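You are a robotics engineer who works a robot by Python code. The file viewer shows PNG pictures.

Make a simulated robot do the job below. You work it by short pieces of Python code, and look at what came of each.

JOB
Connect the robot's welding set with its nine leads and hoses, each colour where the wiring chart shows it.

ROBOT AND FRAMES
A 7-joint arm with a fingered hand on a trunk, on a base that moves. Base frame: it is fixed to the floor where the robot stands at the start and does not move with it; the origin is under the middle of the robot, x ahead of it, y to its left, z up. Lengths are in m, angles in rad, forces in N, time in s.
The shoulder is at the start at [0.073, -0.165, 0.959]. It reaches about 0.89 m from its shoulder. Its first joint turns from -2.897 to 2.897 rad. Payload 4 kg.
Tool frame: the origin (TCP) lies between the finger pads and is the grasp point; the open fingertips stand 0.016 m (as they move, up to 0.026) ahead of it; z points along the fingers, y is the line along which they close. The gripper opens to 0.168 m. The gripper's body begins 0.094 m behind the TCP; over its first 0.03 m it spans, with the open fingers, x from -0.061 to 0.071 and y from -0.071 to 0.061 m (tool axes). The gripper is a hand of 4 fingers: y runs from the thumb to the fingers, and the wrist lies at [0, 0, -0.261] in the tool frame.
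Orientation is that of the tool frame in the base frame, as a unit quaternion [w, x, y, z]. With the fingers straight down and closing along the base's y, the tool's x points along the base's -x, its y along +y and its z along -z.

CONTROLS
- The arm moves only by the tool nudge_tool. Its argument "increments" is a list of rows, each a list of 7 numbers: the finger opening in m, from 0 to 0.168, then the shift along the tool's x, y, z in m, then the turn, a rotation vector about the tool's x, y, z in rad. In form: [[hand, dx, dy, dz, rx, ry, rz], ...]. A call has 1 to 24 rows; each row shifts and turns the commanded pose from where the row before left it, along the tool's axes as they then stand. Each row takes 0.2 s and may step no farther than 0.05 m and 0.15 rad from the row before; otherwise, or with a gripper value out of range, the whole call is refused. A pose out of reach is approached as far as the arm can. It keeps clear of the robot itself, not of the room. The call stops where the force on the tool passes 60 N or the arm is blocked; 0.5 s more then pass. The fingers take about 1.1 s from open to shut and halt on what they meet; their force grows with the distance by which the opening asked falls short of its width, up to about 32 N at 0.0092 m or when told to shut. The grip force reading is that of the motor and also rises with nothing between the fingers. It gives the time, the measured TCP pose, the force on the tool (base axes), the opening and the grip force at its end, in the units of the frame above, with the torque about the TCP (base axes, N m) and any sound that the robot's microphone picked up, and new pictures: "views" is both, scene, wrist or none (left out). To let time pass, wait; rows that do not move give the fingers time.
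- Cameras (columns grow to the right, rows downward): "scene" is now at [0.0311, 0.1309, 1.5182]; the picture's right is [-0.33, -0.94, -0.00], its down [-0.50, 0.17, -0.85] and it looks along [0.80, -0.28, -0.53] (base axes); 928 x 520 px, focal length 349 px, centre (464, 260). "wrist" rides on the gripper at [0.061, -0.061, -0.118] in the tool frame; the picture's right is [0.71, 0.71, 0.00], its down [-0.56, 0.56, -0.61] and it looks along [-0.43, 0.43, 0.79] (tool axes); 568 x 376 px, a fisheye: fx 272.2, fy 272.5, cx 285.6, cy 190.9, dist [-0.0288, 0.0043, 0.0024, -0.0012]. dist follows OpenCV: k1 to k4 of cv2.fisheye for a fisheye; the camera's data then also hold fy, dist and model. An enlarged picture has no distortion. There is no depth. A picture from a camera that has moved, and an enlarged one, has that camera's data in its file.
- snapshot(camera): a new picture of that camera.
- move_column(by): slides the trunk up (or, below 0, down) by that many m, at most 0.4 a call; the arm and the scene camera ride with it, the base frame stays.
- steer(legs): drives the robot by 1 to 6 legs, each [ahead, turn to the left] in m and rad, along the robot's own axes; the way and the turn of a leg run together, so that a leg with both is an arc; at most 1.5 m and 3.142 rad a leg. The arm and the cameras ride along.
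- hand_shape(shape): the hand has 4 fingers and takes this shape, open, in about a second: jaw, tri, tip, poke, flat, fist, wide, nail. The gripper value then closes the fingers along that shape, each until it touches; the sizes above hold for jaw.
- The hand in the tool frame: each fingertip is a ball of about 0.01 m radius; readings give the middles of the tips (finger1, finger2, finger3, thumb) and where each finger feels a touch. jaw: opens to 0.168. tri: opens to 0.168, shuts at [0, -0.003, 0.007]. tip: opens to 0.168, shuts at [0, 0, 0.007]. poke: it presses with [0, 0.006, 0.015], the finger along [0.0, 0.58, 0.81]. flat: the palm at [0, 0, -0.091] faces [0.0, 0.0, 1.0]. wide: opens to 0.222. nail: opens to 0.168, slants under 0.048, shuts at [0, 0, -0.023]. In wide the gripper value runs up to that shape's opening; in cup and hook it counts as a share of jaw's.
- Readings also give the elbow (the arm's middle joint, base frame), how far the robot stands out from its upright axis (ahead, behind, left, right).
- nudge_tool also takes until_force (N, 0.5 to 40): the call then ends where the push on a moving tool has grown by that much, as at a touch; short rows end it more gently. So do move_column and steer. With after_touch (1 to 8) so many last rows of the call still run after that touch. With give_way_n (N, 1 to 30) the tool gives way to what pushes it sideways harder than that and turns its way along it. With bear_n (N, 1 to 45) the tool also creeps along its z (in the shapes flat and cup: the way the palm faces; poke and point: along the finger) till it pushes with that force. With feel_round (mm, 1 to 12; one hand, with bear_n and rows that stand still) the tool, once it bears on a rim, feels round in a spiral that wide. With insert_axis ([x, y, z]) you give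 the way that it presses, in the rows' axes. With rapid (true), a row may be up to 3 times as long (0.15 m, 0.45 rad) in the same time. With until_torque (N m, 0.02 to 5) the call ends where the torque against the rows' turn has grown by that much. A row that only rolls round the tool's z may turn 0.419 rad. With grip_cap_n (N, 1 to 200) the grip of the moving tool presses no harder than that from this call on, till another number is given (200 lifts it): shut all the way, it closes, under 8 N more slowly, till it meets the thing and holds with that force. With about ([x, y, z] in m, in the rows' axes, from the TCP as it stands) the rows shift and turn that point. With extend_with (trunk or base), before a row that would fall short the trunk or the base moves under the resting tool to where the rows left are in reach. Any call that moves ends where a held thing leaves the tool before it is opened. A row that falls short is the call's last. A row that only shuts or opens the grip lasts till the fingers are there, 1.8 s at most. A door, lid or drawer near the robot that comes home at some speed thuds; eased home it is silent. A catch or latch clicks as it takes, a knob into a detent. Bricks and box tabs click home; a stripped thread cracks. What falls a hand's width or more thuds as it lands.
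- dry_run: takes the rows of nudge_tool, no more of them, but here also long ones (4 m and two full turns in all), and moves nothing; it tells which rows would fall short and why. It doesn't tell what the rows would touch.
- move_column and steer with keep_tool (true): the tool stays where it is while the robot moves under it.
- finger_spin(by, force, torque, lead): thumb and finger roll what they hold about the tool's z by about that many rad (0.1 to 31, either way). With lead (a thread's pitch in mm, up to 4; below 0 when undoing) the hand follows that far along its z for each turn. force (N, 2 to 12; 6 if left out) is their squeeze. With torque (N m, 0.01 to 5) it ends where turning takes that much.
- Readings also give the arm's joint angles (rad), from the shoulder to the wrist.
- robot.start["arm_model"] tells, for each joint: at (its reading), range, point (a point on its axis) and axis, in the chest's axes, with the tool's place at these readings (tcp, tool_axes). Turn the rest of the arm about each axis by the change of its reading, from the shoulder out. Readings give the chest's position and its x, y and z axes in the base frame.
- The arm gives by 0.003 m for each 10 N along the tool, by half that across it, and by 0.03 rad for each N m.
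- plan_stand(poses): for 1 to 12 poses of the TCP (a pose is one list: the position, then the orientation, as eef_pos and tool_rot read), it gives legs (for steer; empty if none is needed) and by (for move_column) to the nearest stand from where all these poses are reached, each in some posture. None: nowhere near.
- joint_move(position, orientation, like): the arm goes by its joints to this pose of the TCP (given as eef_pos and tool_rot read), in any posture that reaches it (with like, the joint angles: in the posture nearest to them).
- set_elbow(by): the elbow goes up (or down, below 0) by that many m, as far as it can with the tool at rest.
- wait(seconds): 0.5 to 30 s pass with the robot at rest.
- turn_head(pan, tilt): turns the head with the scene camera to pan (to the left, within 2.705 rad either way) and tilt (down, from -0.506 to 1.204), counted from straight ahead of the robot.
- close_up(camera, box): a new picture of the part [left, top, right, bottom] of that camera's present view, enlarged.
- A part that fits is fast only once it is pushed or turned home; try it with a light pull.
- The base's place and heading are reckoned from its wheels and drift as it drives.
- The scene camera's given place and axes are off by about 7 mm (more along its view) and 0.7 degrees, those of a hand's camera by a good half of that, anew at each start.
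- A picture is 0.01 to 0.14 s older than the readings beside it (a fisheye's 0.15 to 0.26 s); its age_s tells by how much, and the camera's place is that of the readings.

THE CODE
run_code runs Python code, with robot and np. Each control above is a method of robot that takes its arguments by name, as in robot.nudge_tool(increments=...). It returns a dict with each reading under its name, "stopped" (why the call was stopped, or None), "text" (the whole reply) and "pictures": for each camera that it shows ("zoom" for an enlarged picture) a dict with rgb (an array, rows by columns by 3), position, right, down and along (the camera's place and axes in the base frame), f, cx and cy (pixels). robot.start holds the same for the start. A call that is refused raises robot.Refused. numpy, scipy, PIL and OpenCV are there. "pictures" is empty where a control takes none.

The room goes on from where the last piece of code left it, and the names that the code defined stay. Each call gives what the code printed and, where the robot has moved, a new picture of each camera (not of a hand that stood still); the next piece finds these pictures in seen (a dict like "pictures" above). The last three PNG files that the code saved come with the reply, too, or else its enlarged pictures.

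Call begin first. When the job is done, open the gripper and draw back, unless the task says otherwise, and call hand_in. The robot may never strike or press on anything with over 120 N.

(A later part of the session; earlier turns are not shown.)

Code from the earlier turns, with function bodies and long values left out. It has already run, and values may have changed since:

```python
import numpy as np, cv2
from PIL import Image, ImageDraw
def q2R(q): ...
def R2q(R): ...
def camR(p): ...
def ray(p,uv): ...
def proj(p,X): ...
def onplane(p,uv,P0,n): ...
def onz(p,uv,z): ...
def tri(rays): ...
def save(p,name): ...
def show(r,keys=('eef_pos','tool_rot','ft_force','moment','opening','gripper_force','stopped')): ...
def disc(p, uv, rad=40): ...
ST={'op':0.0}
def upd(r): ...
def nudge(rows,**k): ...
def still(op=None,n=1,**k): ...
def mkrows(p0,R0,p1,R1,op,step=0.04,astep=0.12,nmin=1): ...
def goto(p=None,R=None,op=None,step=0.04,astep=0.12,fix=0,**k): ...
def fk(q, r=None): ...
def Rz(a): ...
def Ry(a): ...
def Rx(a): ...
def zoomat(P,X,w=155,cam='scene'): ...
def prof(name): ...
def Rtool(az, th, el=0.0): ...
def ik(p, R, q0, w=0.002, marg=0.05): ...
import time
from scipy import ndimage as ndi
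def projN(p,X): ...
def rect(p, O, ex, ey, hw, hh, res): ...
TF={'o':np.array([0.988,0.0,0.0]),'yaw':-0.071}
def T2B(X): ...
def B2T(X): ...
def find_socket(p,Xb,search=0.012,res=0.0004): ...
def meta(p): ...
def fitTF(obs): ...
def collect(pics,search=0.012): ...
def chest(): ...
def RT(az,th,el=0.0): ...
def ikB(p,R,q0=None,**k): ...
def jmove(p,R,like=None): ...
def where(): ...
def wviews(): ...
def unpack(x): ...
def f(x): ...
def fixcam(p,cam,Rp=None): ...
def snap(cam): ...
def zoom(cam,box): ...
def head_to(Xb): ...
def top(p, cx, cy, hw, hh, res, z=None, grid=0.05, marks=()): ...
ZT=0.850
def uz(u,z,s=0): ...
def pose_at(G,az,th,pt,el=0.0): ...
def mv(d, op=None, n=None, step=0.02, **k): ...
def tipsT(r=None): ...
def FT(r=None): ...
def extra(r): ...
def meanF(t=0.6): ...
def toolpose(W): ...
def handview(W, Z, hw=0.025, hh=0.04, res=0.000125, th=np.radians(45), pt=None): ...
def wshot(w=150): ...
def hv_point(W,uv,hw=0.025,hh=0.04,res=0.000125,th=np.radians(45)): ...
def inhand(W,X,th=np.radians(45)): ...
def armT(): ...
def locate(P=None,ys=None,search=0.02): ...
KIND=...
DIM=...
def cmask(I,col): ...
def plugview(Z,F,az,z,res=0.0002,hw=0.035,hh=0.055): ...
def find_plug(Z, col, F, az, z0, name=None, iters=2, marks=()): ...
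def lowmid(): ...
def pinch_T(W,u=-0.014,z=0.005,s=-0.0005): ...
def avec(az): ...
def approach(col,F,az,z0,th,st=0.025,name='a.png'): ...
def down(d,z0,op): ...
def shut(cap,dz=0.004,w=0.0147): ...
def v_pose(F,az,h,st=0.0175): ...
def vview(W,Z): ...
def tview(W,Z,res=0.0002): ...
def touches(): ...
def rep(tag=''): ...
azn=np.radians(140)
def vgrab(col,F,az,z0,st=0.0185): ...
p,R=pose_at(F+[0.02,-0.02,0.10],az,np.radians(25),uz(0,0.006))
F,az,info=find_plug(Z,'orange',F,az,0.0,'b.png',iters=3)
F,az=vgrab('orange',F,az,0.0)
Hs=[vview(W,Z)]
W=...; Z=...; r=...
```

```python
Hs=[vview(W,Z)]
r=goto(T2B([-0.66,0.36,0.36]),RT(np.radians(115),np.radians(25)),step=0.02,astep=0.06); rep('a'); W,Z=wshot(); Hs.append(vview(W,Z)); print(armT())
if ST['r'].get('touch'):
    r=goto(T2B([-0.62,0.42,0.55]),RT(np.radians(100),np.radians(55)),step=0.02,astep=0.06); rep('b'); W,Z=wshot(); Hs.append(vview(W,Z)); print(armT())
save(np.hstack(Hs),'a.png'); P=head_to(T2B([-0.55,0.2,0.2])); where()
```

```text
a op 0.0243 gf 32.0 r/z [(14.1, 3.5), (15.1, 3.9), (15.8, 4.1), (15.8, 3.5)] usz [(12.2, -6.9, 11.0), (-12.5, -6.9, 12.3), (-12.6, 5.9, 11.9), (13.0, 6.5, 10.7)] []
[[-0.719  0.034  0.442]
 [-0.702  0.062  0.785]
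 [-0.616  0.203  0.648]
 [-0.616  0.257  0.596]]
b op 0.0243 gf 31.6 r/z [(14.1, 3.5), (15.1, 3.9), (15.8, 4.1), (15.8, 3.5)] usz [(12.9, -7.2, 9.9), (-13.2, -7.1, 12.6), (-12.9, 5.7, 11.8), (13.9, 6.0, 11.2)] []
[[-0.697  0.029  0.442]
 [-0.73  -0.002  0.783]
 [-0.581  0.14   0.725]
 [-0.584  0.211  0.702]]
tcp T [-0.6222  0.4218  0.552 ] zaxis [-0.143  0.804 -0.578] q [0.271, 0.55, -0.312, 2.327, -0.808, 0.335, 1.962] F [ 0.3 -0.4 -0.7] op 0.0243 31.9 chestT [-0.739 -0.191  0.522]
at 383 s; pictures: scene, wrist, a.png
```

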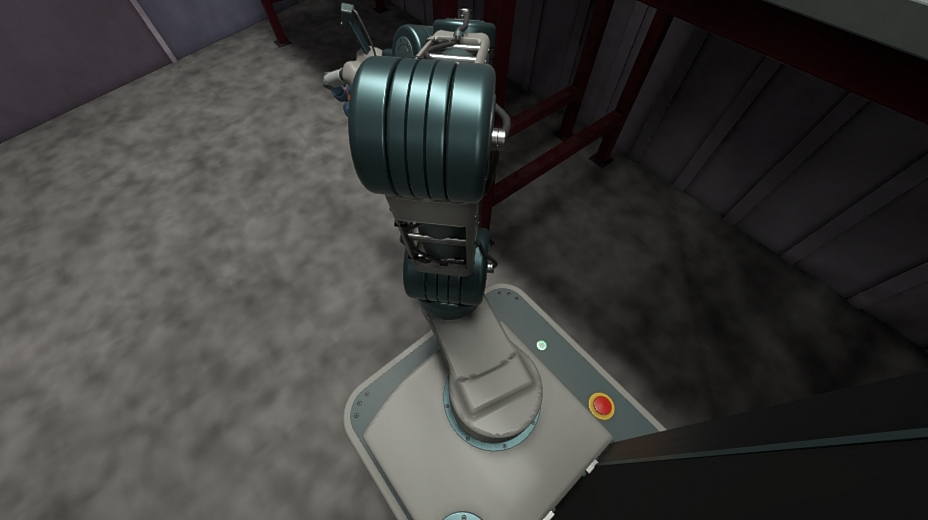

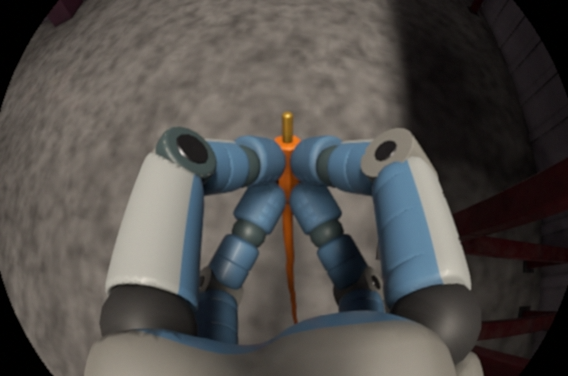

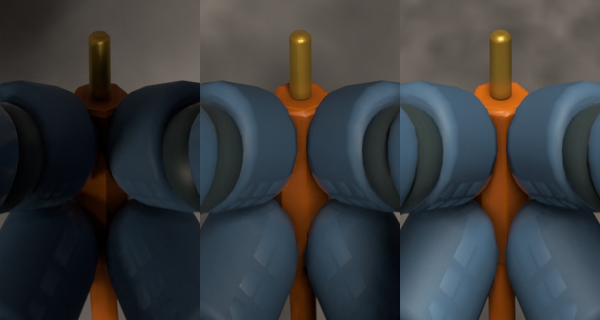

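```python
r=goto(T2B([-0.65,0.44,0.58]),RT(np.radians(90),np.radians(75)),step=0.02,astep=0.06); rep('c'); print(armT())
r=upd(robot.move_column(by=0.3)); rep('d')
r=upd(robot.move_column(by=0.27)); rep('e'); where(); print(armT(),r['trunk travel left (down, up)'])
W,Z=wshot(); Hs.append(vview(W,Z)); save(np.hstack(Hs),'a.png')
c,Rc=chest()
for tgt,az_,th_ in (([-0.30,0.25,1.72],40,115),([-0.25,0.0,1.72],0,115),([-0.25,0.15,1.70],20,105),([-0.30,0.15,1.72],20,110)):
    q,e=ikB(T2B(tgt),RT(np.radians(az_),np.radians(th_))); print(tgt,q.round(2),round(e,4))
P=head_to(T2B([-0.6,0.4,0.7]))
```

```text
c op 0.0244 gf 32.0 r/z [(15.0, 4.8), (15.1, 3.9), (15.8, 4.1), (15.8, 3.5)] usz [(12.2, -6.9, 11.1), (-13.0, -7.5, 12.0), (-12.7, 6.8, 12.0), (13.4, 6.6, 12.0)] []
[[-0.758  0.034  0.442]
 [-0.793  0.008  0.783]
 [-0.643  0.118  0.675]
 [-0.65   0.187  0.646]]
d op 0.0244 gf 32.3 r/z [(15.0, 4.8), (15.1, 3.9), (15.8, 4.1), (15.8, 3.5)] usz [(12.4, -7.6, 10.9), (-13.1, -7.0, 11.4), (-13.6, 6.5, 12.6), (13.0, 6.5, 12.6)] []
e op 0.0244 gf 32.1 r/z [(15.0, 4.8), (15.1, 3.9), (15.8, 4.1), (15.8, 3.5)] usz [(12.4, -6.8, 11.0), (-12.4, -7.4, 12.1), (-12.9, 6.6, 13.2), (13.5, 6.4, 12.2)] []
tcp T [-0.6492  0.4412  1.1487] zaxis [-0.001  0.966 -0.257] q [-0.131, 1.094, -0.284, 2.55, -0.923, -0.162, 1.801] F [ 0.2 -0.3 -1.5] op 0.0244 32.1 chestT [-0.739 -0.191  1.091]
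[[-0.763  0.034  1.011]
 [-0.794  0.011  1.353]
 [-0.643  0.119  1.245]
 [-0.65   0.187  1.216]] [-0.576, 0.014]
[-0.3, 0.25, 1.72] [ 0.73  0.32  0.1   0.46 -0.17  0.57  2.52] 0.0001
[-0.25, 0.0, 1.72] [ 0.65  0.97 -0.07  0.68 -0.04  0.52  2.39] 0.0
[-0.25, 0.15, 1.7] [0.69 0.45 0.16 0.27 0.1  0.83 2.25] 0.0533
[-0.3, 0.15, 1.72] [0.52 0.65 0.11 0.27 0.08 0.82 2.27] 0.019
at 396 s; pictures: scene, wrist, a.png
```

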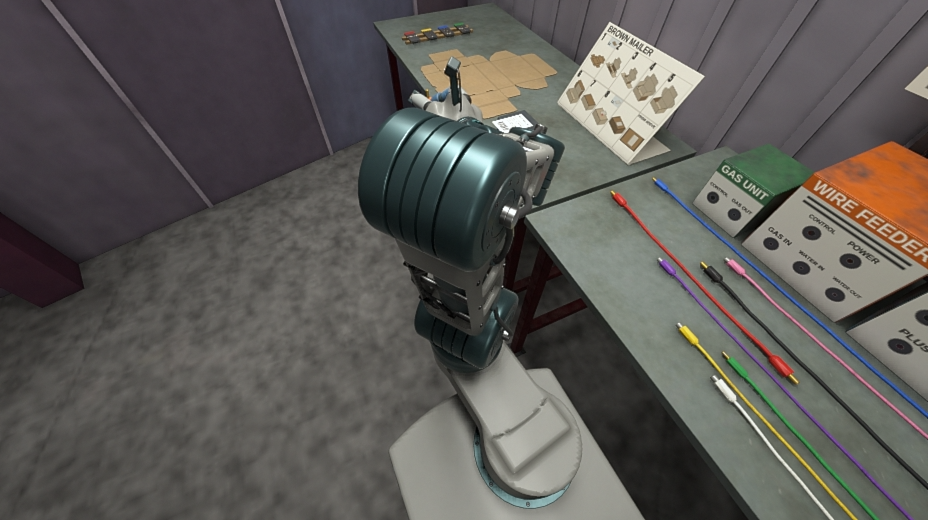

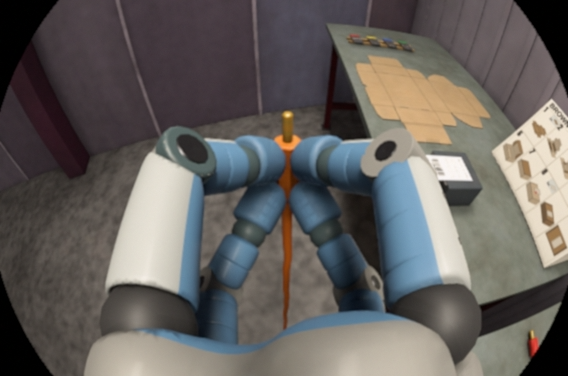

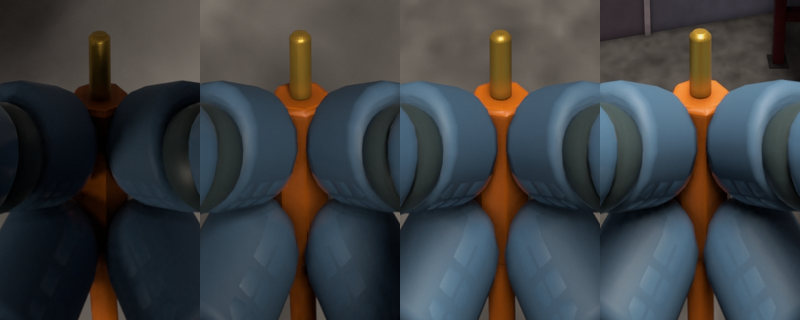

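```python
def safe_goto(X,azd,thd,step=0.02,astep=0.05,**k):
    p=T2B(X);R=RT(np.radians(azd),np.radians(thd))
    rows=mkrows(ST['p'],ST['R'],p,R,ST['op'])
    t=robot.dry_run(increments=rows[:24])['text'].split('\n')[0]
    if 'fall short' in t and 'no row' not in t: print('DRY',t[:400]); return None
    return goto(p,R,step=step,astep=astep,**k)
for X,a_,t_ in (([-0.58,0.40,1.45],75,100),([-0.52,0.27,1.73],58,118)):
    r=safe_goto(X,a_,t_)
    if r is None: break
    rep(X); where()
robot.wait(seconds=2)
P=head_to(T2B([-0.5,0.27,1.15]))
```

```text
[-0.58, 0.4, 1.45] op 0.0244 gf 31.9 r/z [(15.0, 4.8), (15.1, 3.9), (15.8, 4.1), (15.8, 3.5)] usz [(12.7, -6.9, 12.6), (-13.3, -8.5, 12.2), (-13.7, 6.1, 13.0), (13.0, 6.5, 12.5)] []
tcp T [-0.5796  0.4006  1.4506] zaxis [0.25  0.952 0.178] q [-0.188, 1.36, -0.482, 1.946, -0.89, -0.112, 2.44] F [ 0.8  0.9 -1.2] op 0.0244 31.9 chestT [-0.739 -0.189  1.092]
[-0.52, 0.27, 1.73] op 0.0243 gf 32.0 r/z [(15.0, 4.8), (13.8, 3.8), (15.8, 4.1), (15.8, 3.5)] usz [(12.2, -7.1, 11.7), (-13.2, -6.4, 13.6), (-13.2, 6.7, 13.6), (14.3, 6.2, 12.0)] []
tcp T [-0.5195  0.268   1.729 ] zaxis [0.469 0.751 0.464] q [0.414, 0.096, -0.384, 0.955, 0.059, 0.517, 2.295] F [ 0.5 -0.5 -0.7] op 0.0243 32.0 chestT [-0.739 -0.189  1.092]
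at 409 s; pictures: scene, wrist
```

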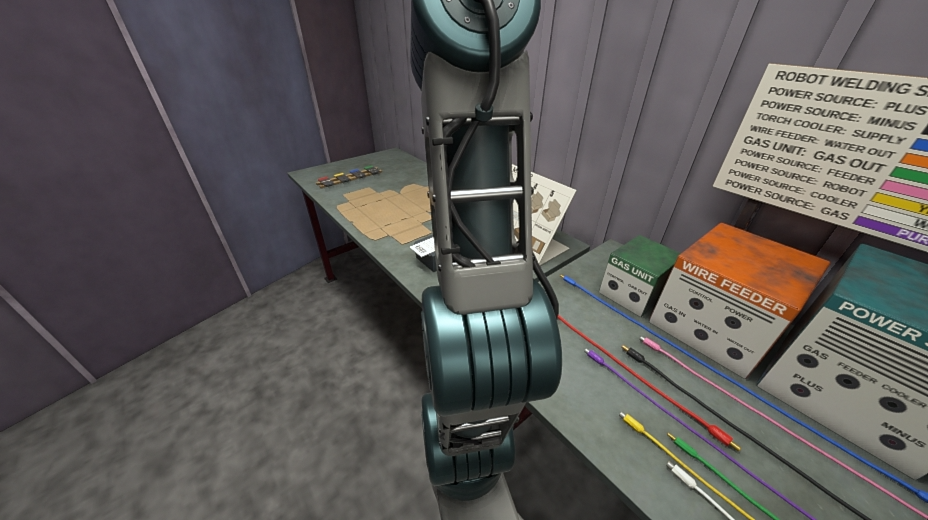

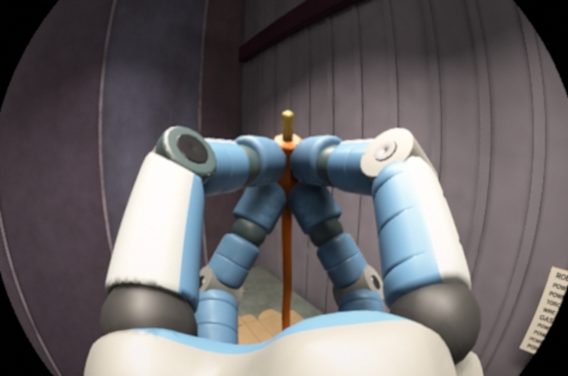

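```python
for X,a_,t_ in (([-0.38,0.12,1.735],32,118),([-0.35,-0.17,1.735],-8,118),([-0.375,-0.44,1.73],-40,118)):
    r=safe_goto(X,a_,t_,step=0.025,astep=0.06)
    if r is None: break
    rep(X); where()
P=head_to(T2B([-0.37,-0.45,1.1]))
```

```text
goto residual 0.0045 0.009 []
[-0.38, 0.12, 1.735] op 0.0243 gf 31.7 r/z [(15.0, 4.8), (13.8, 3.8), (15.8, 4.1), (15.8, 3.5)] usz [(12.9, -7.1, 12.1), (-13.3, -5.9, 13.0), (-13.7, 6.8, 14.0), (14.3, 6.9, 12.4)] []
tcp T [-0.384   0.1198  1.7329] zaxis [0.754 0.464 0.464] q [0.843, 0.049, -0.41, 0.929, 0.145, 0.56, 2.222] F [ 0.9  0.6 -1.2] op 0.0243 31.7 chestT [-0.739 -0.189  1.092]
[-0.35, -0.17, 1.735] op 0.0243 gf 32.4 r/z [(15.0, 4.8), (13.8, 3.8), (15.8, 4.1), (15.8, 3.5)] usz [(13.5, -7.1, 11.9), (-13.2, -6.4, 12.9), (-13.4, 5.6, 14.2), (14.3, 7.4, 13.2)] []
tcp T [-0.3489 -0.1717  1.7366] zaxis [ 0.873 -0.122  0.472] q [1.571, 0.01, -0.492, 0.93, 0.15, 0.632, 2.197] F [ 0.1  0.2 -1. ] op 0.0243 32.4 chestT [-0.739 -0.19   1.092]
[-0.375, -0.44, 1.73] op 0.0243 gf 32.0 r/z [(15.0, 4.8), (13.8, 3.8), (15.8, 4.1), (15.8, 3.5)] usz [(12.9, -7.4, 11.7), (-13.2, -6.8, 12.6), (-13.9, 6.4, 14.2), (14.4, 7.4, 12.7)] []
tcp T [-0.3767 -0.4391  1.7312] zaxis [ 0.677 -0.568  0.469] q [2.313, -0.298, -0.319, 0.902, 0.264, 0.471, 2.108] F [-0.1 -0.2 -0.1] op 0.0243 32.0 chestT [-0.739 -0.189  1.092]
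at 420 s; pictures: scene, wrist
```

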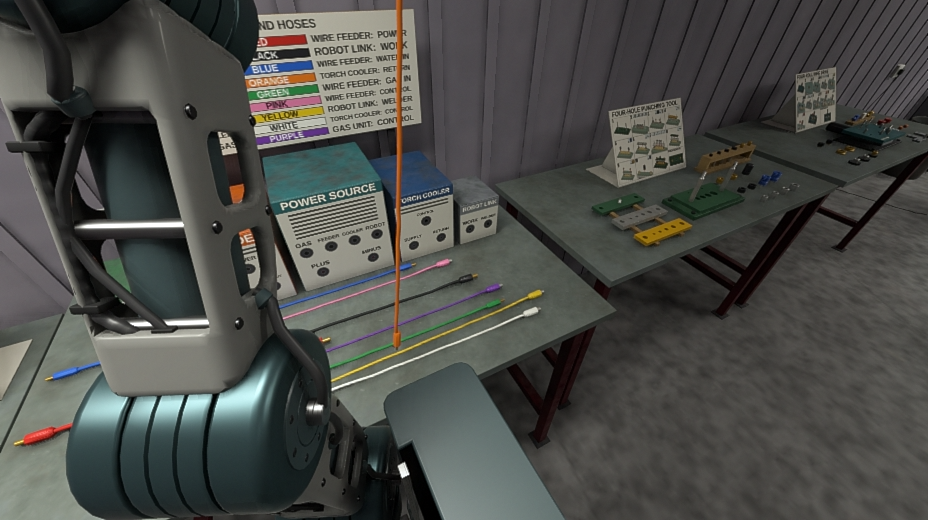

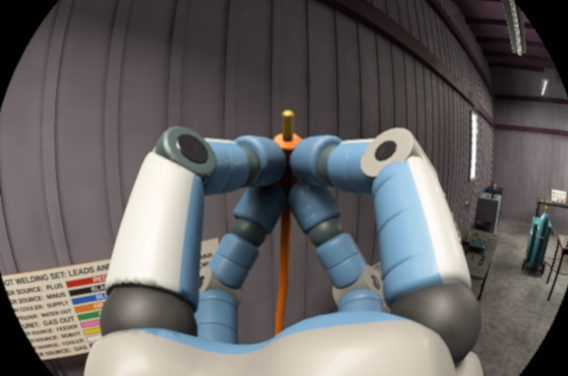

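```python
o,dd=ray(P,(397,348)); print([B2T(onz(P,(397,348),z)) for z in (0.88,0.9,0.92)])
for X,a_,t_ in (([-0.365,-0.42,1.67],-35,110),([-0.35,-0.22,1.58],-5,100),([-0.35,-0.02,1.42],25,80)):
    r=safe_goto(X,a_,t_,step=0.02,astep=0.06)
    if r is None: break
    rep(X); where()
P=head_to(T2B([-0.37,-0.35,0.9]))
```

```text
[array([-0.3129, -0.384 ,  0.88  ]), array([-0.3277, -0.3814,  0.9   ]), array([-0.3424, -0.3788,  0.92  ])]
[-0.365, -0.42, 1.67] op 0.0243 gf 32.2 r/z [(15.0, 4.8), (13.8, 3.8), (15.8, 4.1), (15.8, 3.5)] usz [(12.4, -7.7, 12.3), (-13.3, -6.4, 12.8), (-13.4, 6.2, 14.5), (13.9, 7.6, 12.9)] []
tcp T [-0.3634 -0.4211  1.6695] zaxis [ 0.765 -0.543  0.345] q [2.299, -0.37, -0.497, 1.199, 0.288, 0.487, 2.128] F [ 0.3  0.3 -1.3] op 0.0243 32.2 chestT [-0.739 -0.189  1.092]
[-0.35, -0.22, 1.58] op 0.0243 gf 32.0 r/z [(15.0, 4.8), (13.8, 3.8), (15.8, 4.1), (15.8, 3.5)] usz [(13.2, -6.2, 11.7), (-13.8, -6.3, 13.6), (-13.6, 6.5, 14.6), (14.2, 7.3, 12.6)] []
tcp T [-0.3507 -0.2189  1.5799] zaxis [ 0.981 -0.088  0.173] q [1.887, -0.368, -0.871, 1.546, 0.199, 0.709, 2.197] F [ 0.2 -0.5 -0.8] op 0.0243 32.0 chestT [-0.739 -0.19   1.093]
[-0.35, -0.02, 1.42] op 0.0242 gf 22.5 r/z [(15.0, 4.8), (13.8, 3.8), (15.8, 4.1), (15.8, 3.5)] usz [(13.4, -6.8, 11.6), (-13.7, -7.1, 13.0), (-14.1, 6.4, 13.7), (13.6, 6.8, 10.8)] []
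tcp T [-0.3521 -0.0203  1.4183] zaxis [ 0.89   0.421 -0.174] q [1.56, -0.401, -1.038, 1.909, -0.028, 0.874, 2.374] F [-0.3 -0.3 -1. ] op 0.0242 22.5 chestT [-0.739 -0.19   1.09 ]
at 433 s; pictures: scene, wrist
```

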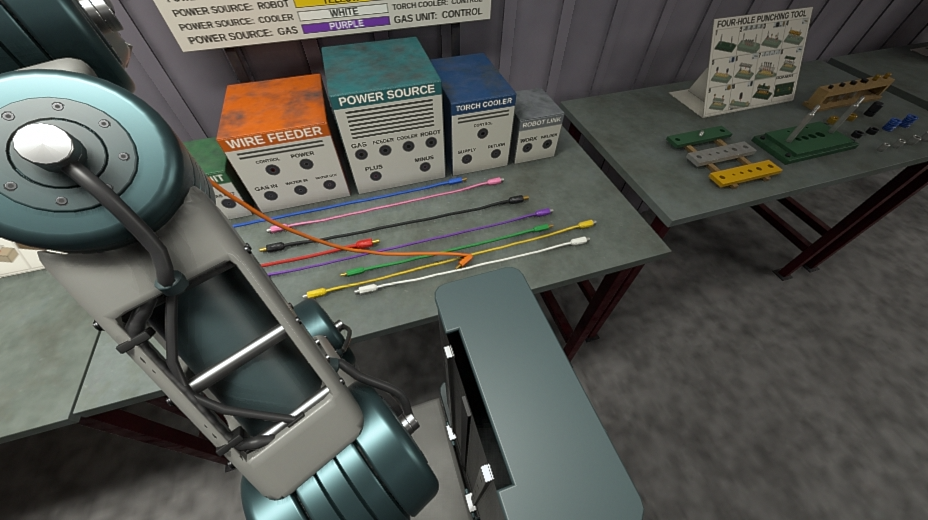

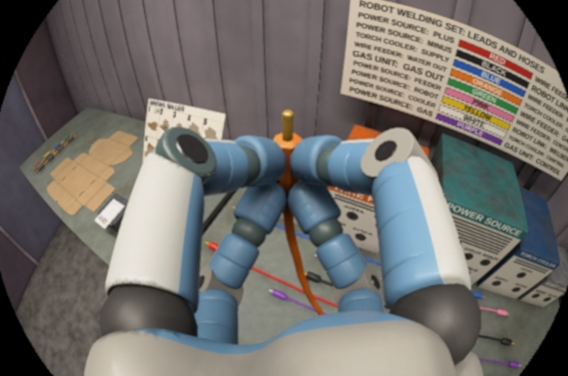

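```python
for X,a_,t_ in (([-0.35,0.12,1.22],50,55),([-0.35,0.22,1.03],75,25),([-0.35,0.265,0.90],90,0)):
    r=safe_goto(X,a_,t_,step=0.02,astep=0.06)
    if r is None: break
    rep(X); where()
P=head_to(T2B([-0.37,-0.2,0.9]))
```

```text
[-0.35, 0.12, 1.22] op 0.024 gf 22.6 r/z [(15.0, 4.8), (13.8, 3.8), (15.8, 4.1), (15.8, 3.5)] usz [(12.9, -7.6, 12.0), (-13.5, -6.3, 14.2), (-13.1, 6.9, 14.0), (13.5, 6.4, 12.6)] []
tcp T [-0.3483  0.1193  1.2198] zaxis [ 0.522  0.629 -0.576] q [1.614, -0.71, -0.756, 2.231, -0.215, 0.709, 2.382] F [-0.6 -0.2 -0.2] op 0.024 22.6 chestT [-0.738 -0.19   1.093]
[-0.35, 0.22, 1.03] op 0.0239 gf 22.4 r/z [(15.0, 4.8), (13.8, 3.8), (15.8, 4.1), (15.8, 3.5)] usz [(12.3, -6.9, 12.2), (-13.8, -5.7, 14.1), (-13.6, 6.1, 14.1), (13.3, 6.8, 11.8)] []
tcp T [-0.3491  0.2234  1.0297] zaxis [ 0.116  0.411 -0.904] q [1.468, -0.675, -0.037, 2.053, -0.278, 0.714, 2.061] F [ 0.5 -0.1 -0.8] op 0.0239 22.4 chestT [-0.738 -0.19   1.093]
goto residual 0.0047 0.006 []
[-0.35, 0.265, 0.9] op 0.0239 gf 22.4 r/z [(15.0, 4.8), (13.8, 3.8), (15.8, 4.1), (15.8, 3.5)] usz [(13.6, -6.9, 12.5), (-13.2, -6.1, 13.6), (-13.9, 6.4, 13.6), (13.2, 6.7, 13.0)] []
tcp T [-0.3516  0.2606  0.9004] zaxis [-0.005 -0.003 -1.   ] q [1.211, -0.583, 0.496, 1.726, -0.003, 0.927, 1.745] F [ 0.3  0.5 -1.5] op 0.0239 22.4 chestT [-0.738 -0.189  1.093]
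at 442 s; pictures: scene, wrist
```

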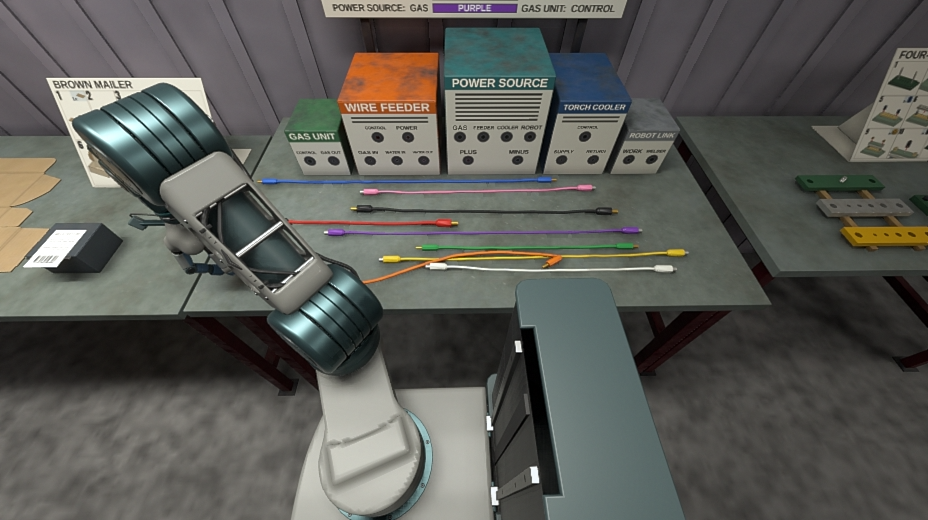

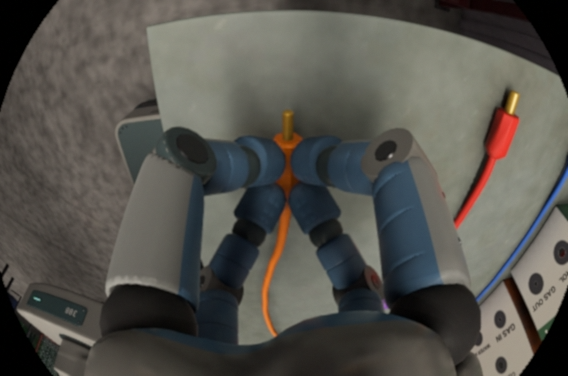

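```python
r=goto(T2B([-0.32,0.285,0.885]),RT(np.radians(88),0),step=0.015)
r=mv([0,0,-0.025],n=20,until_force=2.0); rep('down'); where()
r=still(0.04,3); r=mv([0,0,0.1]); 
r=safe_goto([-0.3,0.35,1.1],60,30,step=0.04,astep=0.12)
P=locate()
Zs=zoomat(P,T2B([-0.32,-0.35,0.86]),160); save(Zs,'b.png')
save(top(P,-0.2,-0.28,0.72,0.28,0.001),'a.png')
```

```text
down op 0.0239 gf 24.7 r/z [(15.0, 4.8), (13.8, 3.8), (15.8, 4.1), (15.8, 3.5)] usz [(12.4, -6.5, 11.8), (-13.8, -6.3, 14.7), (-13.2, 6.5, 14.7), (13.5, 6.7, 13.0)] ["stopped in row 12: the force on the tool changed by as much as was asked; the commanded pose now lies on the row's line, as far along as the tool got"]
tcp T [-0.3194  0.2854  0.8735] zaxis [ 0.003 -0.005 -1.   ] q [1.161, -0.499, 0.66, 1.555, 0.007, 0.93, 1.731] F [0.9 0.8 0.5] op 0.0239 24.7 chestT [-0.738 -0.189  1.093]
locate 24 rms 8e-05 shift [ 0.0002 -0.0003  0.    ] -0.0009 chestT [-0.738 -0.189  1.093] head 1.582
at 452 s; pictures: scene, wrist, b.png, a.png
```

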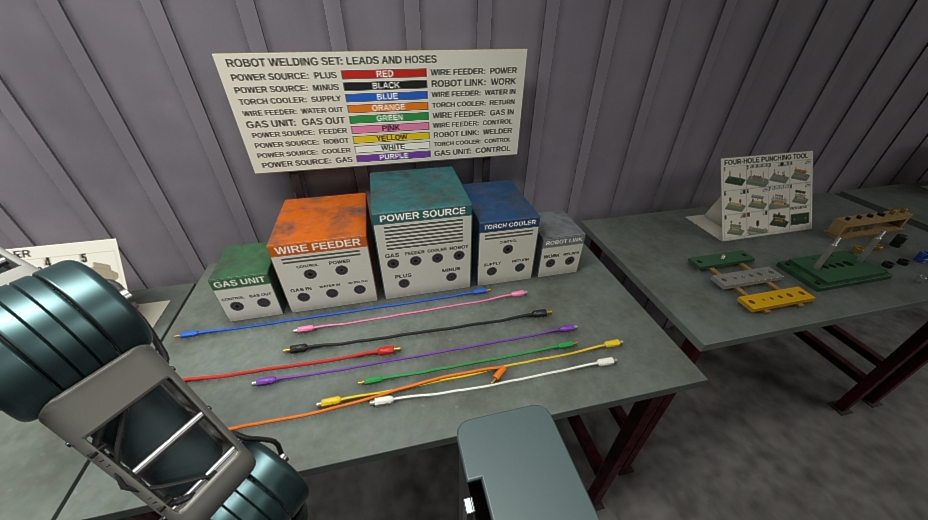

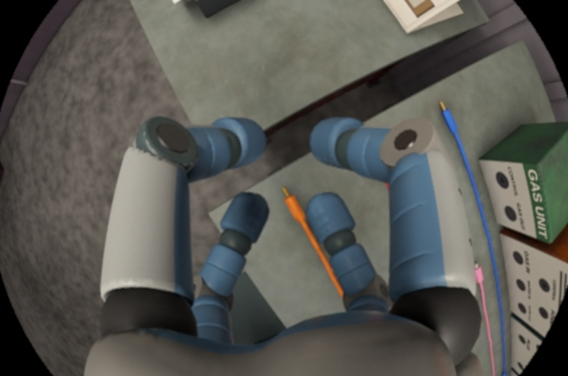

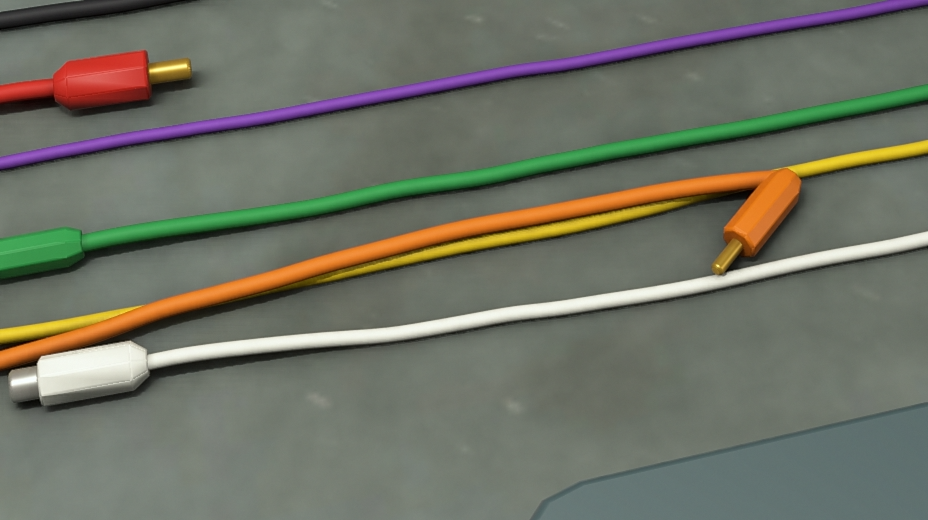

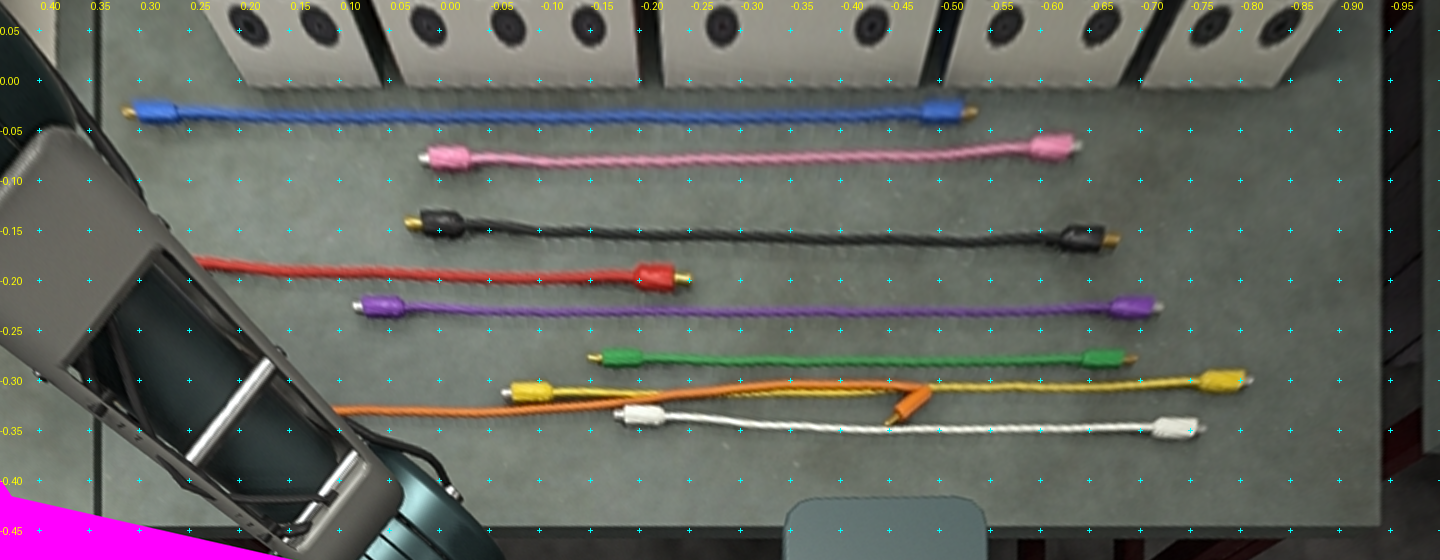

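```python
src = r'''
def base_T():
    c,Rc=chest(); return B2T(c)[:2],np.arctan2(Rc[1,0],Rc[0,0])-TF['yaw']
def drive_to(y,x=-0.715,maxa=0.17,loc=True,**k):
    (x0,y0),h=base_T(); dy=y-y0
    if abs(dy)<0.015: return locate() if loc else None
    dx=x-x0 if abs(x-x0)>0.008 else 0.0
    a=np.clip(np.arctan(dx/dy),-maxa,maxa); h1=np.pi/2-a
    legs=[]
    if abs(h1-h)>0.025: legs.append([0,float(h1-h)])
    else: h1=h
    legs.append([float(dy/np.sin(h1)),0])
    if abs(h1-np.pi/2)>0.035: legs.append([0,float(np.pi/2-h1)])
    r=upd(robot.steer(legs=legs,**k)); ex=[l for l in extra(r) if not l.startswith('touch')]
    if ex or r['stopped']: print('steer',ex,r['stopped'])
    if loc: return locate(search=0.028)
def safe_goto(X,azd,thd,step=0.04,astep=0.12,**k):
    p=T2B(X);R=RT(np.radians(azd),np.radians(thd))
    rows=mkrows(ST['p'],ST['R'],p,R,ST['op'])
    t=robot.dry_run(increments=rows[:24])['text'].split('\n')[0]
    if t.startswith('would fall short'): print('DRY',t[:400]); return None
    return goto(p,R,step=step,astep=astep,**k)
'''
open('h15.py','w').write(src); exec(src)
r=safe_goto([-0.3,0.3,1.12],70,40)
P=drive_to(-0.32)
r=safe_goto([-0.16,0.0,0.97],90,45,op=0.055); still(n=2); where()
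W,Z=wshot(); save(Z,'b.png')
F,az,info=find_plug(Z,'black',[-0.142,0.028],np.radians(88),ZT,'a.png'); print(F,np.degrees(az),info)
```

```text
locate 21 rms 9e-05 shift [-0.0007 -0.0002  0.    ] 0.0006 chestT [-0.715 -0.323  1.092] head 1.572
tcp T [-0.1601  0.0013  0.9694] zaxis [-0.002  0.709 -0.705] q [1.714, -0.251, 0.606, 1.651, -0.949, 0.52, 1.543] F [-0.6 -0.6 -0.5] op 0.0541 0.1 chestT [-0.715 -0.323  1.092]
[-0.1406  0.0132  0.861 ] 78.46617114748153 {'w': np.float64(0.0208), 'len': np.float64(0.0402), 'good': 2}
at 461 s; pictures: scene, wrist, b.png, a.png
```

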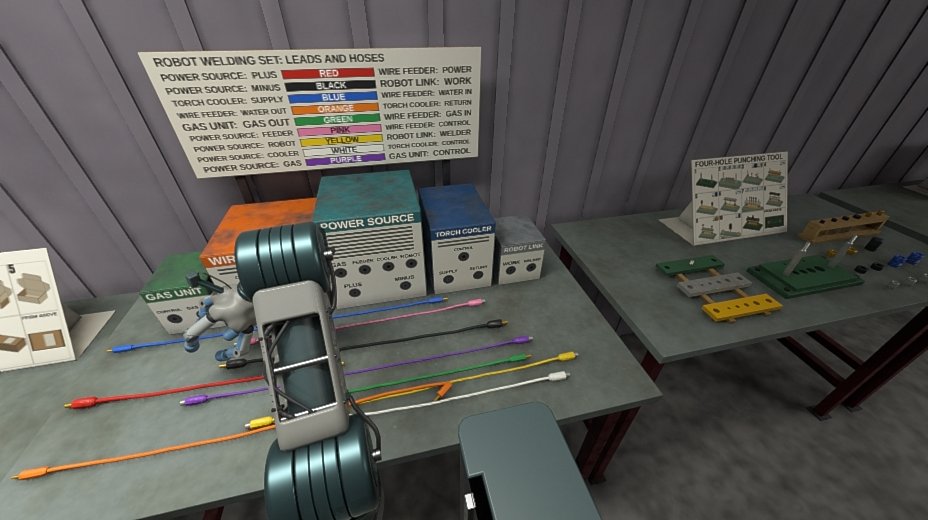

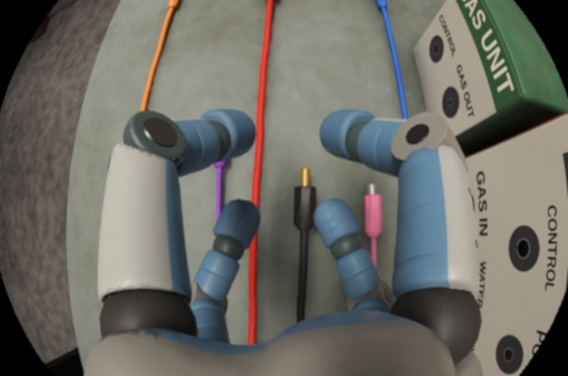

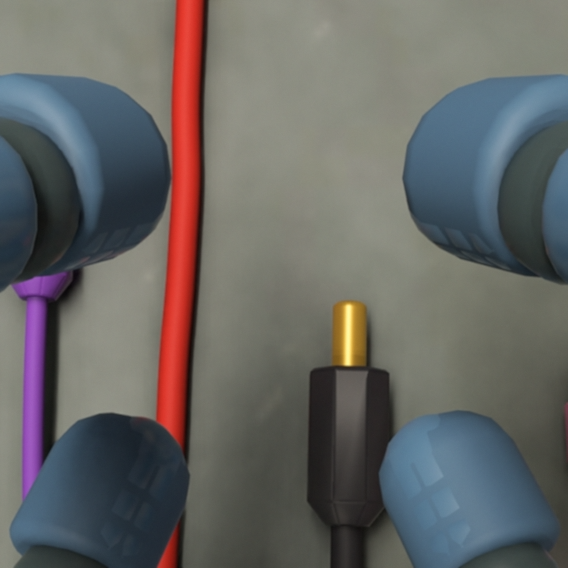

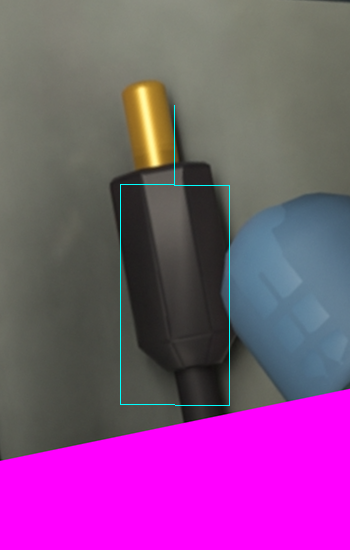

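```python
F=np.array([-0.136,0.018,0.861]); az=np.radians(88); th=np.radians(45)
p,R=pose_at(F-0.025*avec(az)+[0,0,0.045],az,th,uz(-0.017,0.005)); r=goto(p,R,op=0.054); still(n=2); where()
W,Z=wshot(); save(top(Z,-0.136,0.008,0.04,0.02,0.0001,z=0.861,grid=0.01),'a.png'); Zb=Z
p,R=pose_at(np.array([-0.224,0.055,0.91]),az,th,uz(-0.017,0.005)); r=goto(p,R,op=0.054); still(n=2)
W,Z=wshot(); save(top(Z,-0.224,0.065,0.04,0.02,0.0001,z=0.860,grid=0.01),'b.png'); Zp=Z
```

```text
tcp T [-0.1382  0.0022  0.9208] zaxis [ 0.024  0.704 -0.71 ] q [1.688, -0.22, 0.74, 1.602, -0.888, 0.457, 1.482] F [0.3 0.  0. ] op 0.0539 0.0 chestT [-0.715 -0.323  1.092]
at 464 s; pictures: scene, wrist, a.png, b.png
```

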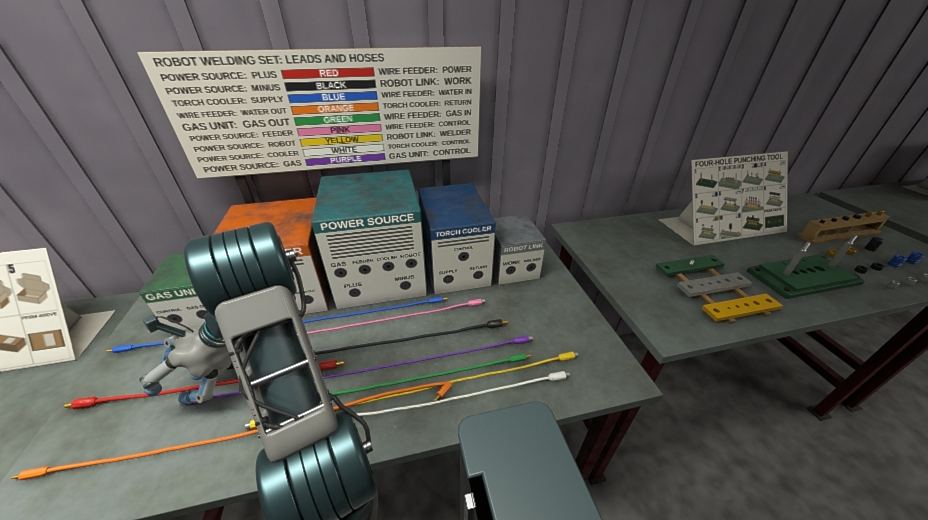

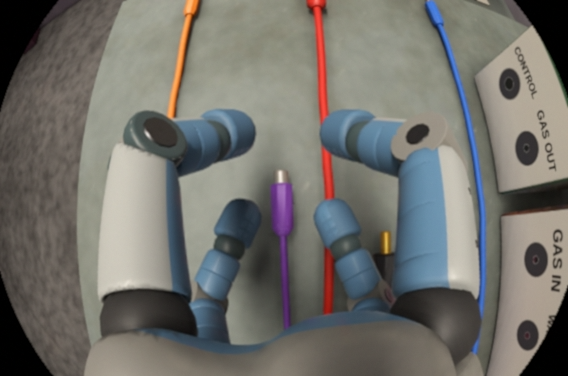

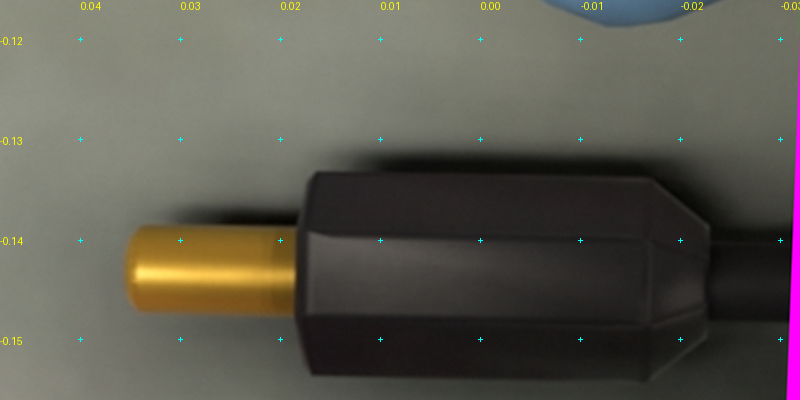

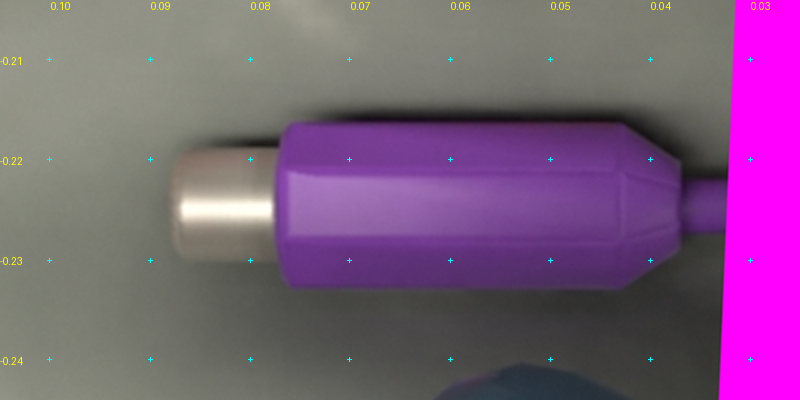

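```python
src = r'''
DIM=dict(hose=dict(w=0.0147,L=0.040,pin=0.016,pd=0.0055),power=dict(w=0.020,L=0.040,pin=0.018,pd=0.0086),ctl=dict(w=0.0166,L=0.040,pin=0.012,pd=0.0115))
from scipy.optimize import minimize
def plug_template(D):
    P=[];w=D['w']/2;pd=D['pd']/2
    for sg in (-1,1):
        for x in np.linspace(-0.031,-0.002,14): P.append((x,sg*w,0,1,1))
        for x in np.linspace(0.003,D['pin']-0.003,6): P.append((x,sg*pd,0,1,0.8))
        for t in (0.3,0.7): P.append((-0.0335-0.006*t,sg*(w-t*(w-0.0045)),0.6,sg*-0.8,1))
        for t in (0.55,0.85): P.append((0.0005,sg*(pd+t*(w-pd)),1,0,1.5))
    for y in np.linspace(-0.5,0.5,5): P.append((D['pin'],y*pd,1,0,1.5))
    return np.array(P)
def find_plug(Z,col,F,az,z0,name=None,rng=0.012,arng=20,marks=(),**k):
    D=DIM[KIND[col]]; z=z0+D['w']/2; res=0.0002; F=np.array([F[0],F[1],z]); hw,hh=0.04,0.06
    I,px2T,T2px=plugview(Z,F,az,z,res,hw,hh)
    bad=ndi.binary_dilation((I[...,0]>235)&(I[...,1]<25)&(I[...,2]>235),iterations=8)
    lab=cv2.cvtColor(I,cv2.COLOR_RGB2LAB).astype(np.float32); lab[...,0]*=0.6; lab[...,1:]*=1.5
    m=cv2.GaussianBlur(cmask(I,col).astype(np.float32),(0,0),2)
    Tm=plug_template(D); ins=np.array([(x,y) for x in np.linspace(-0.031,-0.003,6) for y in np.linspace(-0.36,0.36,4)*D['w']])
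    u0,v0=T2px(F)
    def mk(sig):
        L=cv2.GaussianBlur(lab,(0,0),sig); gy,gx=np.gradient(L,axis=(0,1)); gx[bad]=0;gy[bad]=0
        return (gx*gx).sum(2),(gx*gy).sum(2),(gy*gy).sum(2)
    def score(X,G,cap):
        X=np.atleast_2d(X); c,s=np.cos(X[:,2:3]),np.sin(X[:,2:3])
        def tr(x,y): return u0-.5-(X[:,1:2]+s*x+c*y)/res, v0-.5-(X[:,0:1]+c*x-s*y)/res
        u,v=tr(Tm[:,0],Tm[:,1]); nu=-(s*Tm[:,2]+c*Tm[:,3]); nv=-(c*Tm[:,2]-s*Tm[:,3])
        g=[ndi.map_coordinates(A,[v,u],order=1) for A in G]
        e=np.sqrt(np.maximum(g[0]*nu*nu+2*g[1]*nu*nv+g[2]*nv*nv,0)); e=np.tanh(e/cap)
        u,v=tr(ins[:,0],ins[:,1]); mm=ndi.map_coordinates(m,[v,u],order=1).mean(1)
        return (e*Tm[:,4]).sum(1)/Tm[:,4].sum()+0.4*mm
    gr=np.array(np.meshgrid(np.arange(-rng,rng+1e-6,0.001),np.arange(-rng,rng+1e-6,0.001),np.radians(np.arange(-arng,arng+.1,2.)))).reshape(3,-1).T
    G=mk(3.0); sc=np.concatenate([score(gr[i:i+4000],G,4.) for i in range(0,len(gr),4000)]); x=gr[sc.argmax()]
    G=mk(1.2); S=np.array([0.001,0.001,0.03])
    o=minimize(lambda y:-score(y*S,G,14.)[0],x/S,method='Nelder-Mead',options=dict(initial_simplex=x/S+np.r_[np.zeros((1,3)),np.eye(3)*0.5],xatol=0.02,fatol=1e-4)); x=o.x*S
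    a=avec(az); s=np.array([-a[1],a[0],0]); F=F+x[0]*a+x[1]*s; az=az+x[2]; info=dict(score=round(-o.fun,2))
    if name is not None:
        I,px2T,T2px=plugview(Z,F,az,z); im=Image.fromarray(I); dr=ImageDraw.Draw(im); a=avec(az); s=np.array([-a[1],a[0],0])
        for t in Tm:
            u,v=T2px(F+t[0]*a+t[1]*s); dr.ellipse([u-1,v-1,u+1,v+1],fill=(0,255,255))
        if isinstance(name,str): im.save(name)
        else: name.append(np.array(im))
    return F,az,info
def approach(col,F,az,z0,th,st=0.025,name='a.png',far=True):
    D=DIM[KIND[col]]; u=-(D['w']/2+0.0065); op=D['w']*1.42+0.022
    F=np.array([F[0],F[1],z0+D['w']/2])
    if far:
        p,R=pose_at(F-st*avec(az)+[0,0,0.06],az,th,uz(u,0.005)); goto(p,R,op=op+0.012); still(n=2)
        W,Z=wshot(170); F,az,info=find_plug(Z,col,F,az,z0,rng=0.015); print('far',F,round(np.degrees(az),1),info)
    p,R=pose_at(F-st*avec(az)+[0,0,0.03],az,th,uz(u,0.005)); goto(p,R,op=op); still(n=2)
    W,Z=wshot(); F,az,info=find_plug(Z,col,F,az,z0,name,rng=0.006,arng=8); d=(F-st*avec(az))-pinch_T(W,u); print('near',F,round(np.degrees(az),1),info,'d',d)
    return F,az,d
'''
open('h16.py','w').write(src); exec(src)
L=[]; t0=time.time()
print(find_plug(Zb,'black',[-0.136,0.025],np.radians(80),ZT,L)); print(find_plug(Zp,'purple',[-0.23,0.07],np.radians(97),ZT,L)); print(time.time()-t0)
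F,az,d=approach('black',[-0.1435,0.017],np.radians(89),ZT,th,name=L)
save(np.hstack(L),'a.png')
```

```text
(array([-0.1433,  0.0174,  0.86  ]), np.float64(1.5505143253825875), {'score': np.float64(0.73)})
(array([-0.2245,  0.0761,  0.8583]), np.float64(1.5679001123237601), {'score': np.float64(0.98)})
1.1763365268707275
far [-0.1425  0.0176  0.86  ] 88.9 {'score': np.float64(0.68)}
near [-0.1429  0.0176  0.86  ] 91.5 {'score': np.float64(0.62)} d [-0.001   0.0005 -0.0307]
at 467 s; pictures: scene, wrist, a.png
```

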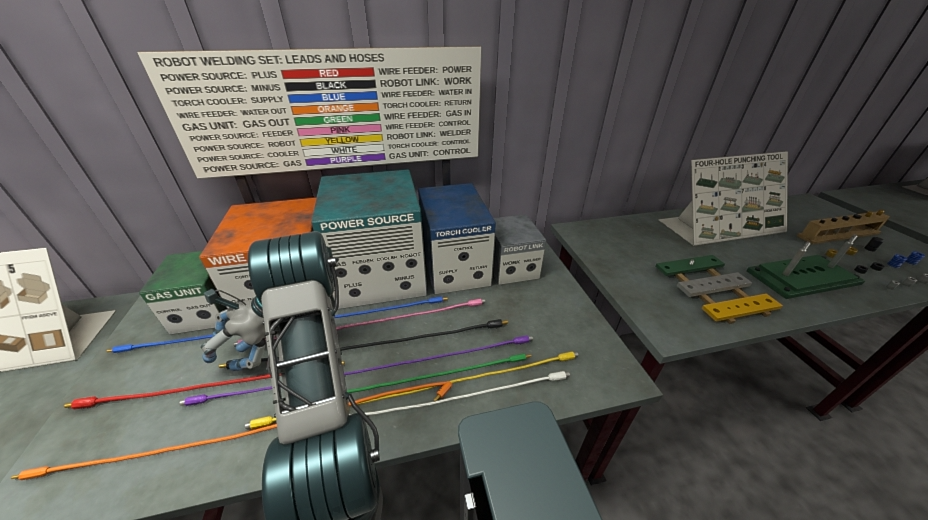

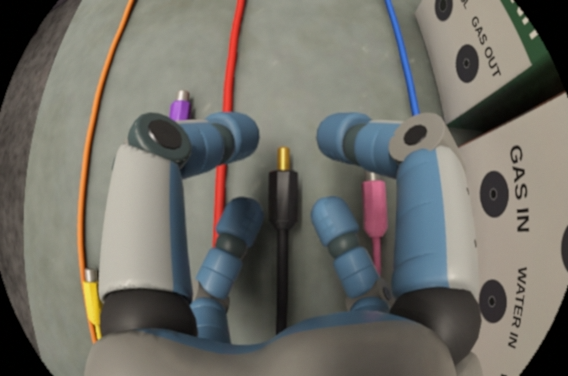

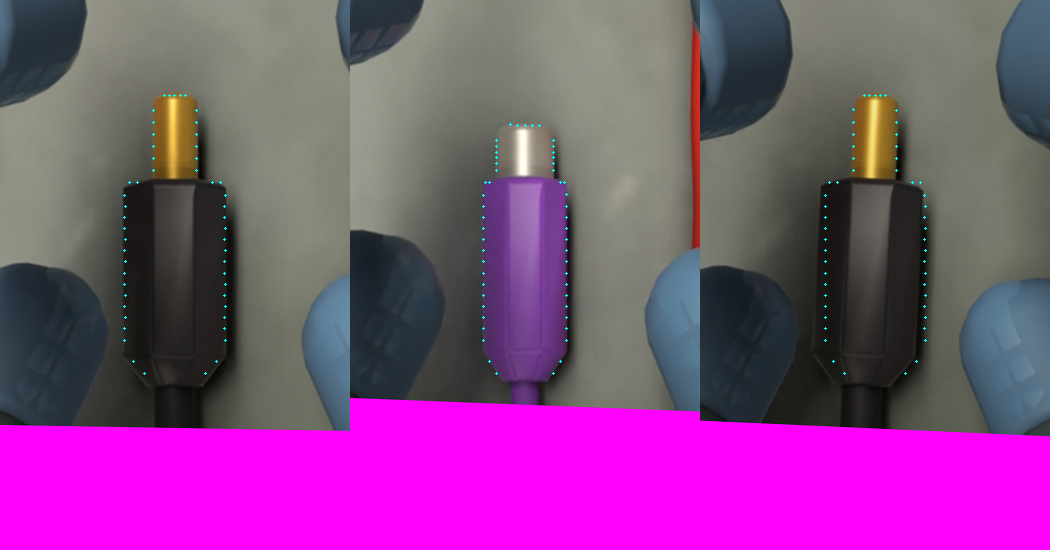

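```python
az=np.radians(88.9); d=d+[-0.0012,0,0]
down(d,ZT,0.043); print(lowmid(),extra(ST['r']))
r=shut(200,w=0.020); still(0.0,2); rep('shut'); print(lowmid(),FT())
W0,Z0=wshot(); Hs=[handview(W0,Z0,res=0.00016)]
r=mv([0,0,0.05],step=0.01); rep('lift'); W,Z=wshot(); Hs.append(handview(W,Z,res=0.00016))
r=upd(robot.wait(seconds=3)); rep('wait'); W,Z=wshot(); Hs.append(handview(W,Z,res=0.00016))
save(np.hstack(Hs),'a.png')
```

```text
[-0.1442 -0.0092  0.8607] ['touch: [-, [-0.006, 0.0315, 0.0176], [-0.0313, 0.0049, 0.0187], -]', "stopped in row 10: the force on the tool changed by as much as was asked; the commanded pose now lies on the row's line, as far along as the tool got"]
shut op 0.0347 gf 31.8 r/z [(3.1, -6.5), (22.3, 4.6), (22.6, 4.4), (12.0, -1.2)] usz [None, (-16.2, -10.7, 3.9), (-16.5, 10.7, 4.6), None] []
[-0.1436 -0.0066  0.8626] [0.7541 1.2966 1.1   ]
lift op 0.0347 gf 31.8 r/z [(3.1, -6.5), (22.3, 4.6), (22.6, 4.4), (12.0, -1.2)] usz [None, (-15.6, -10.1, 3.8), (-16.5, 10.0, 3.4), None] []
wait op 0.0347 gf 31.8 r/z [(3.1, -6.5), (22.3, 4.6), (22.6, 4.4), (12.0, -1.2)] usz [None, (-15.6, -10.6, 4.0), (-16.8, 10.5, 3.9), None] []
at 485 s; pictures: scene, wrist, a.png
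```

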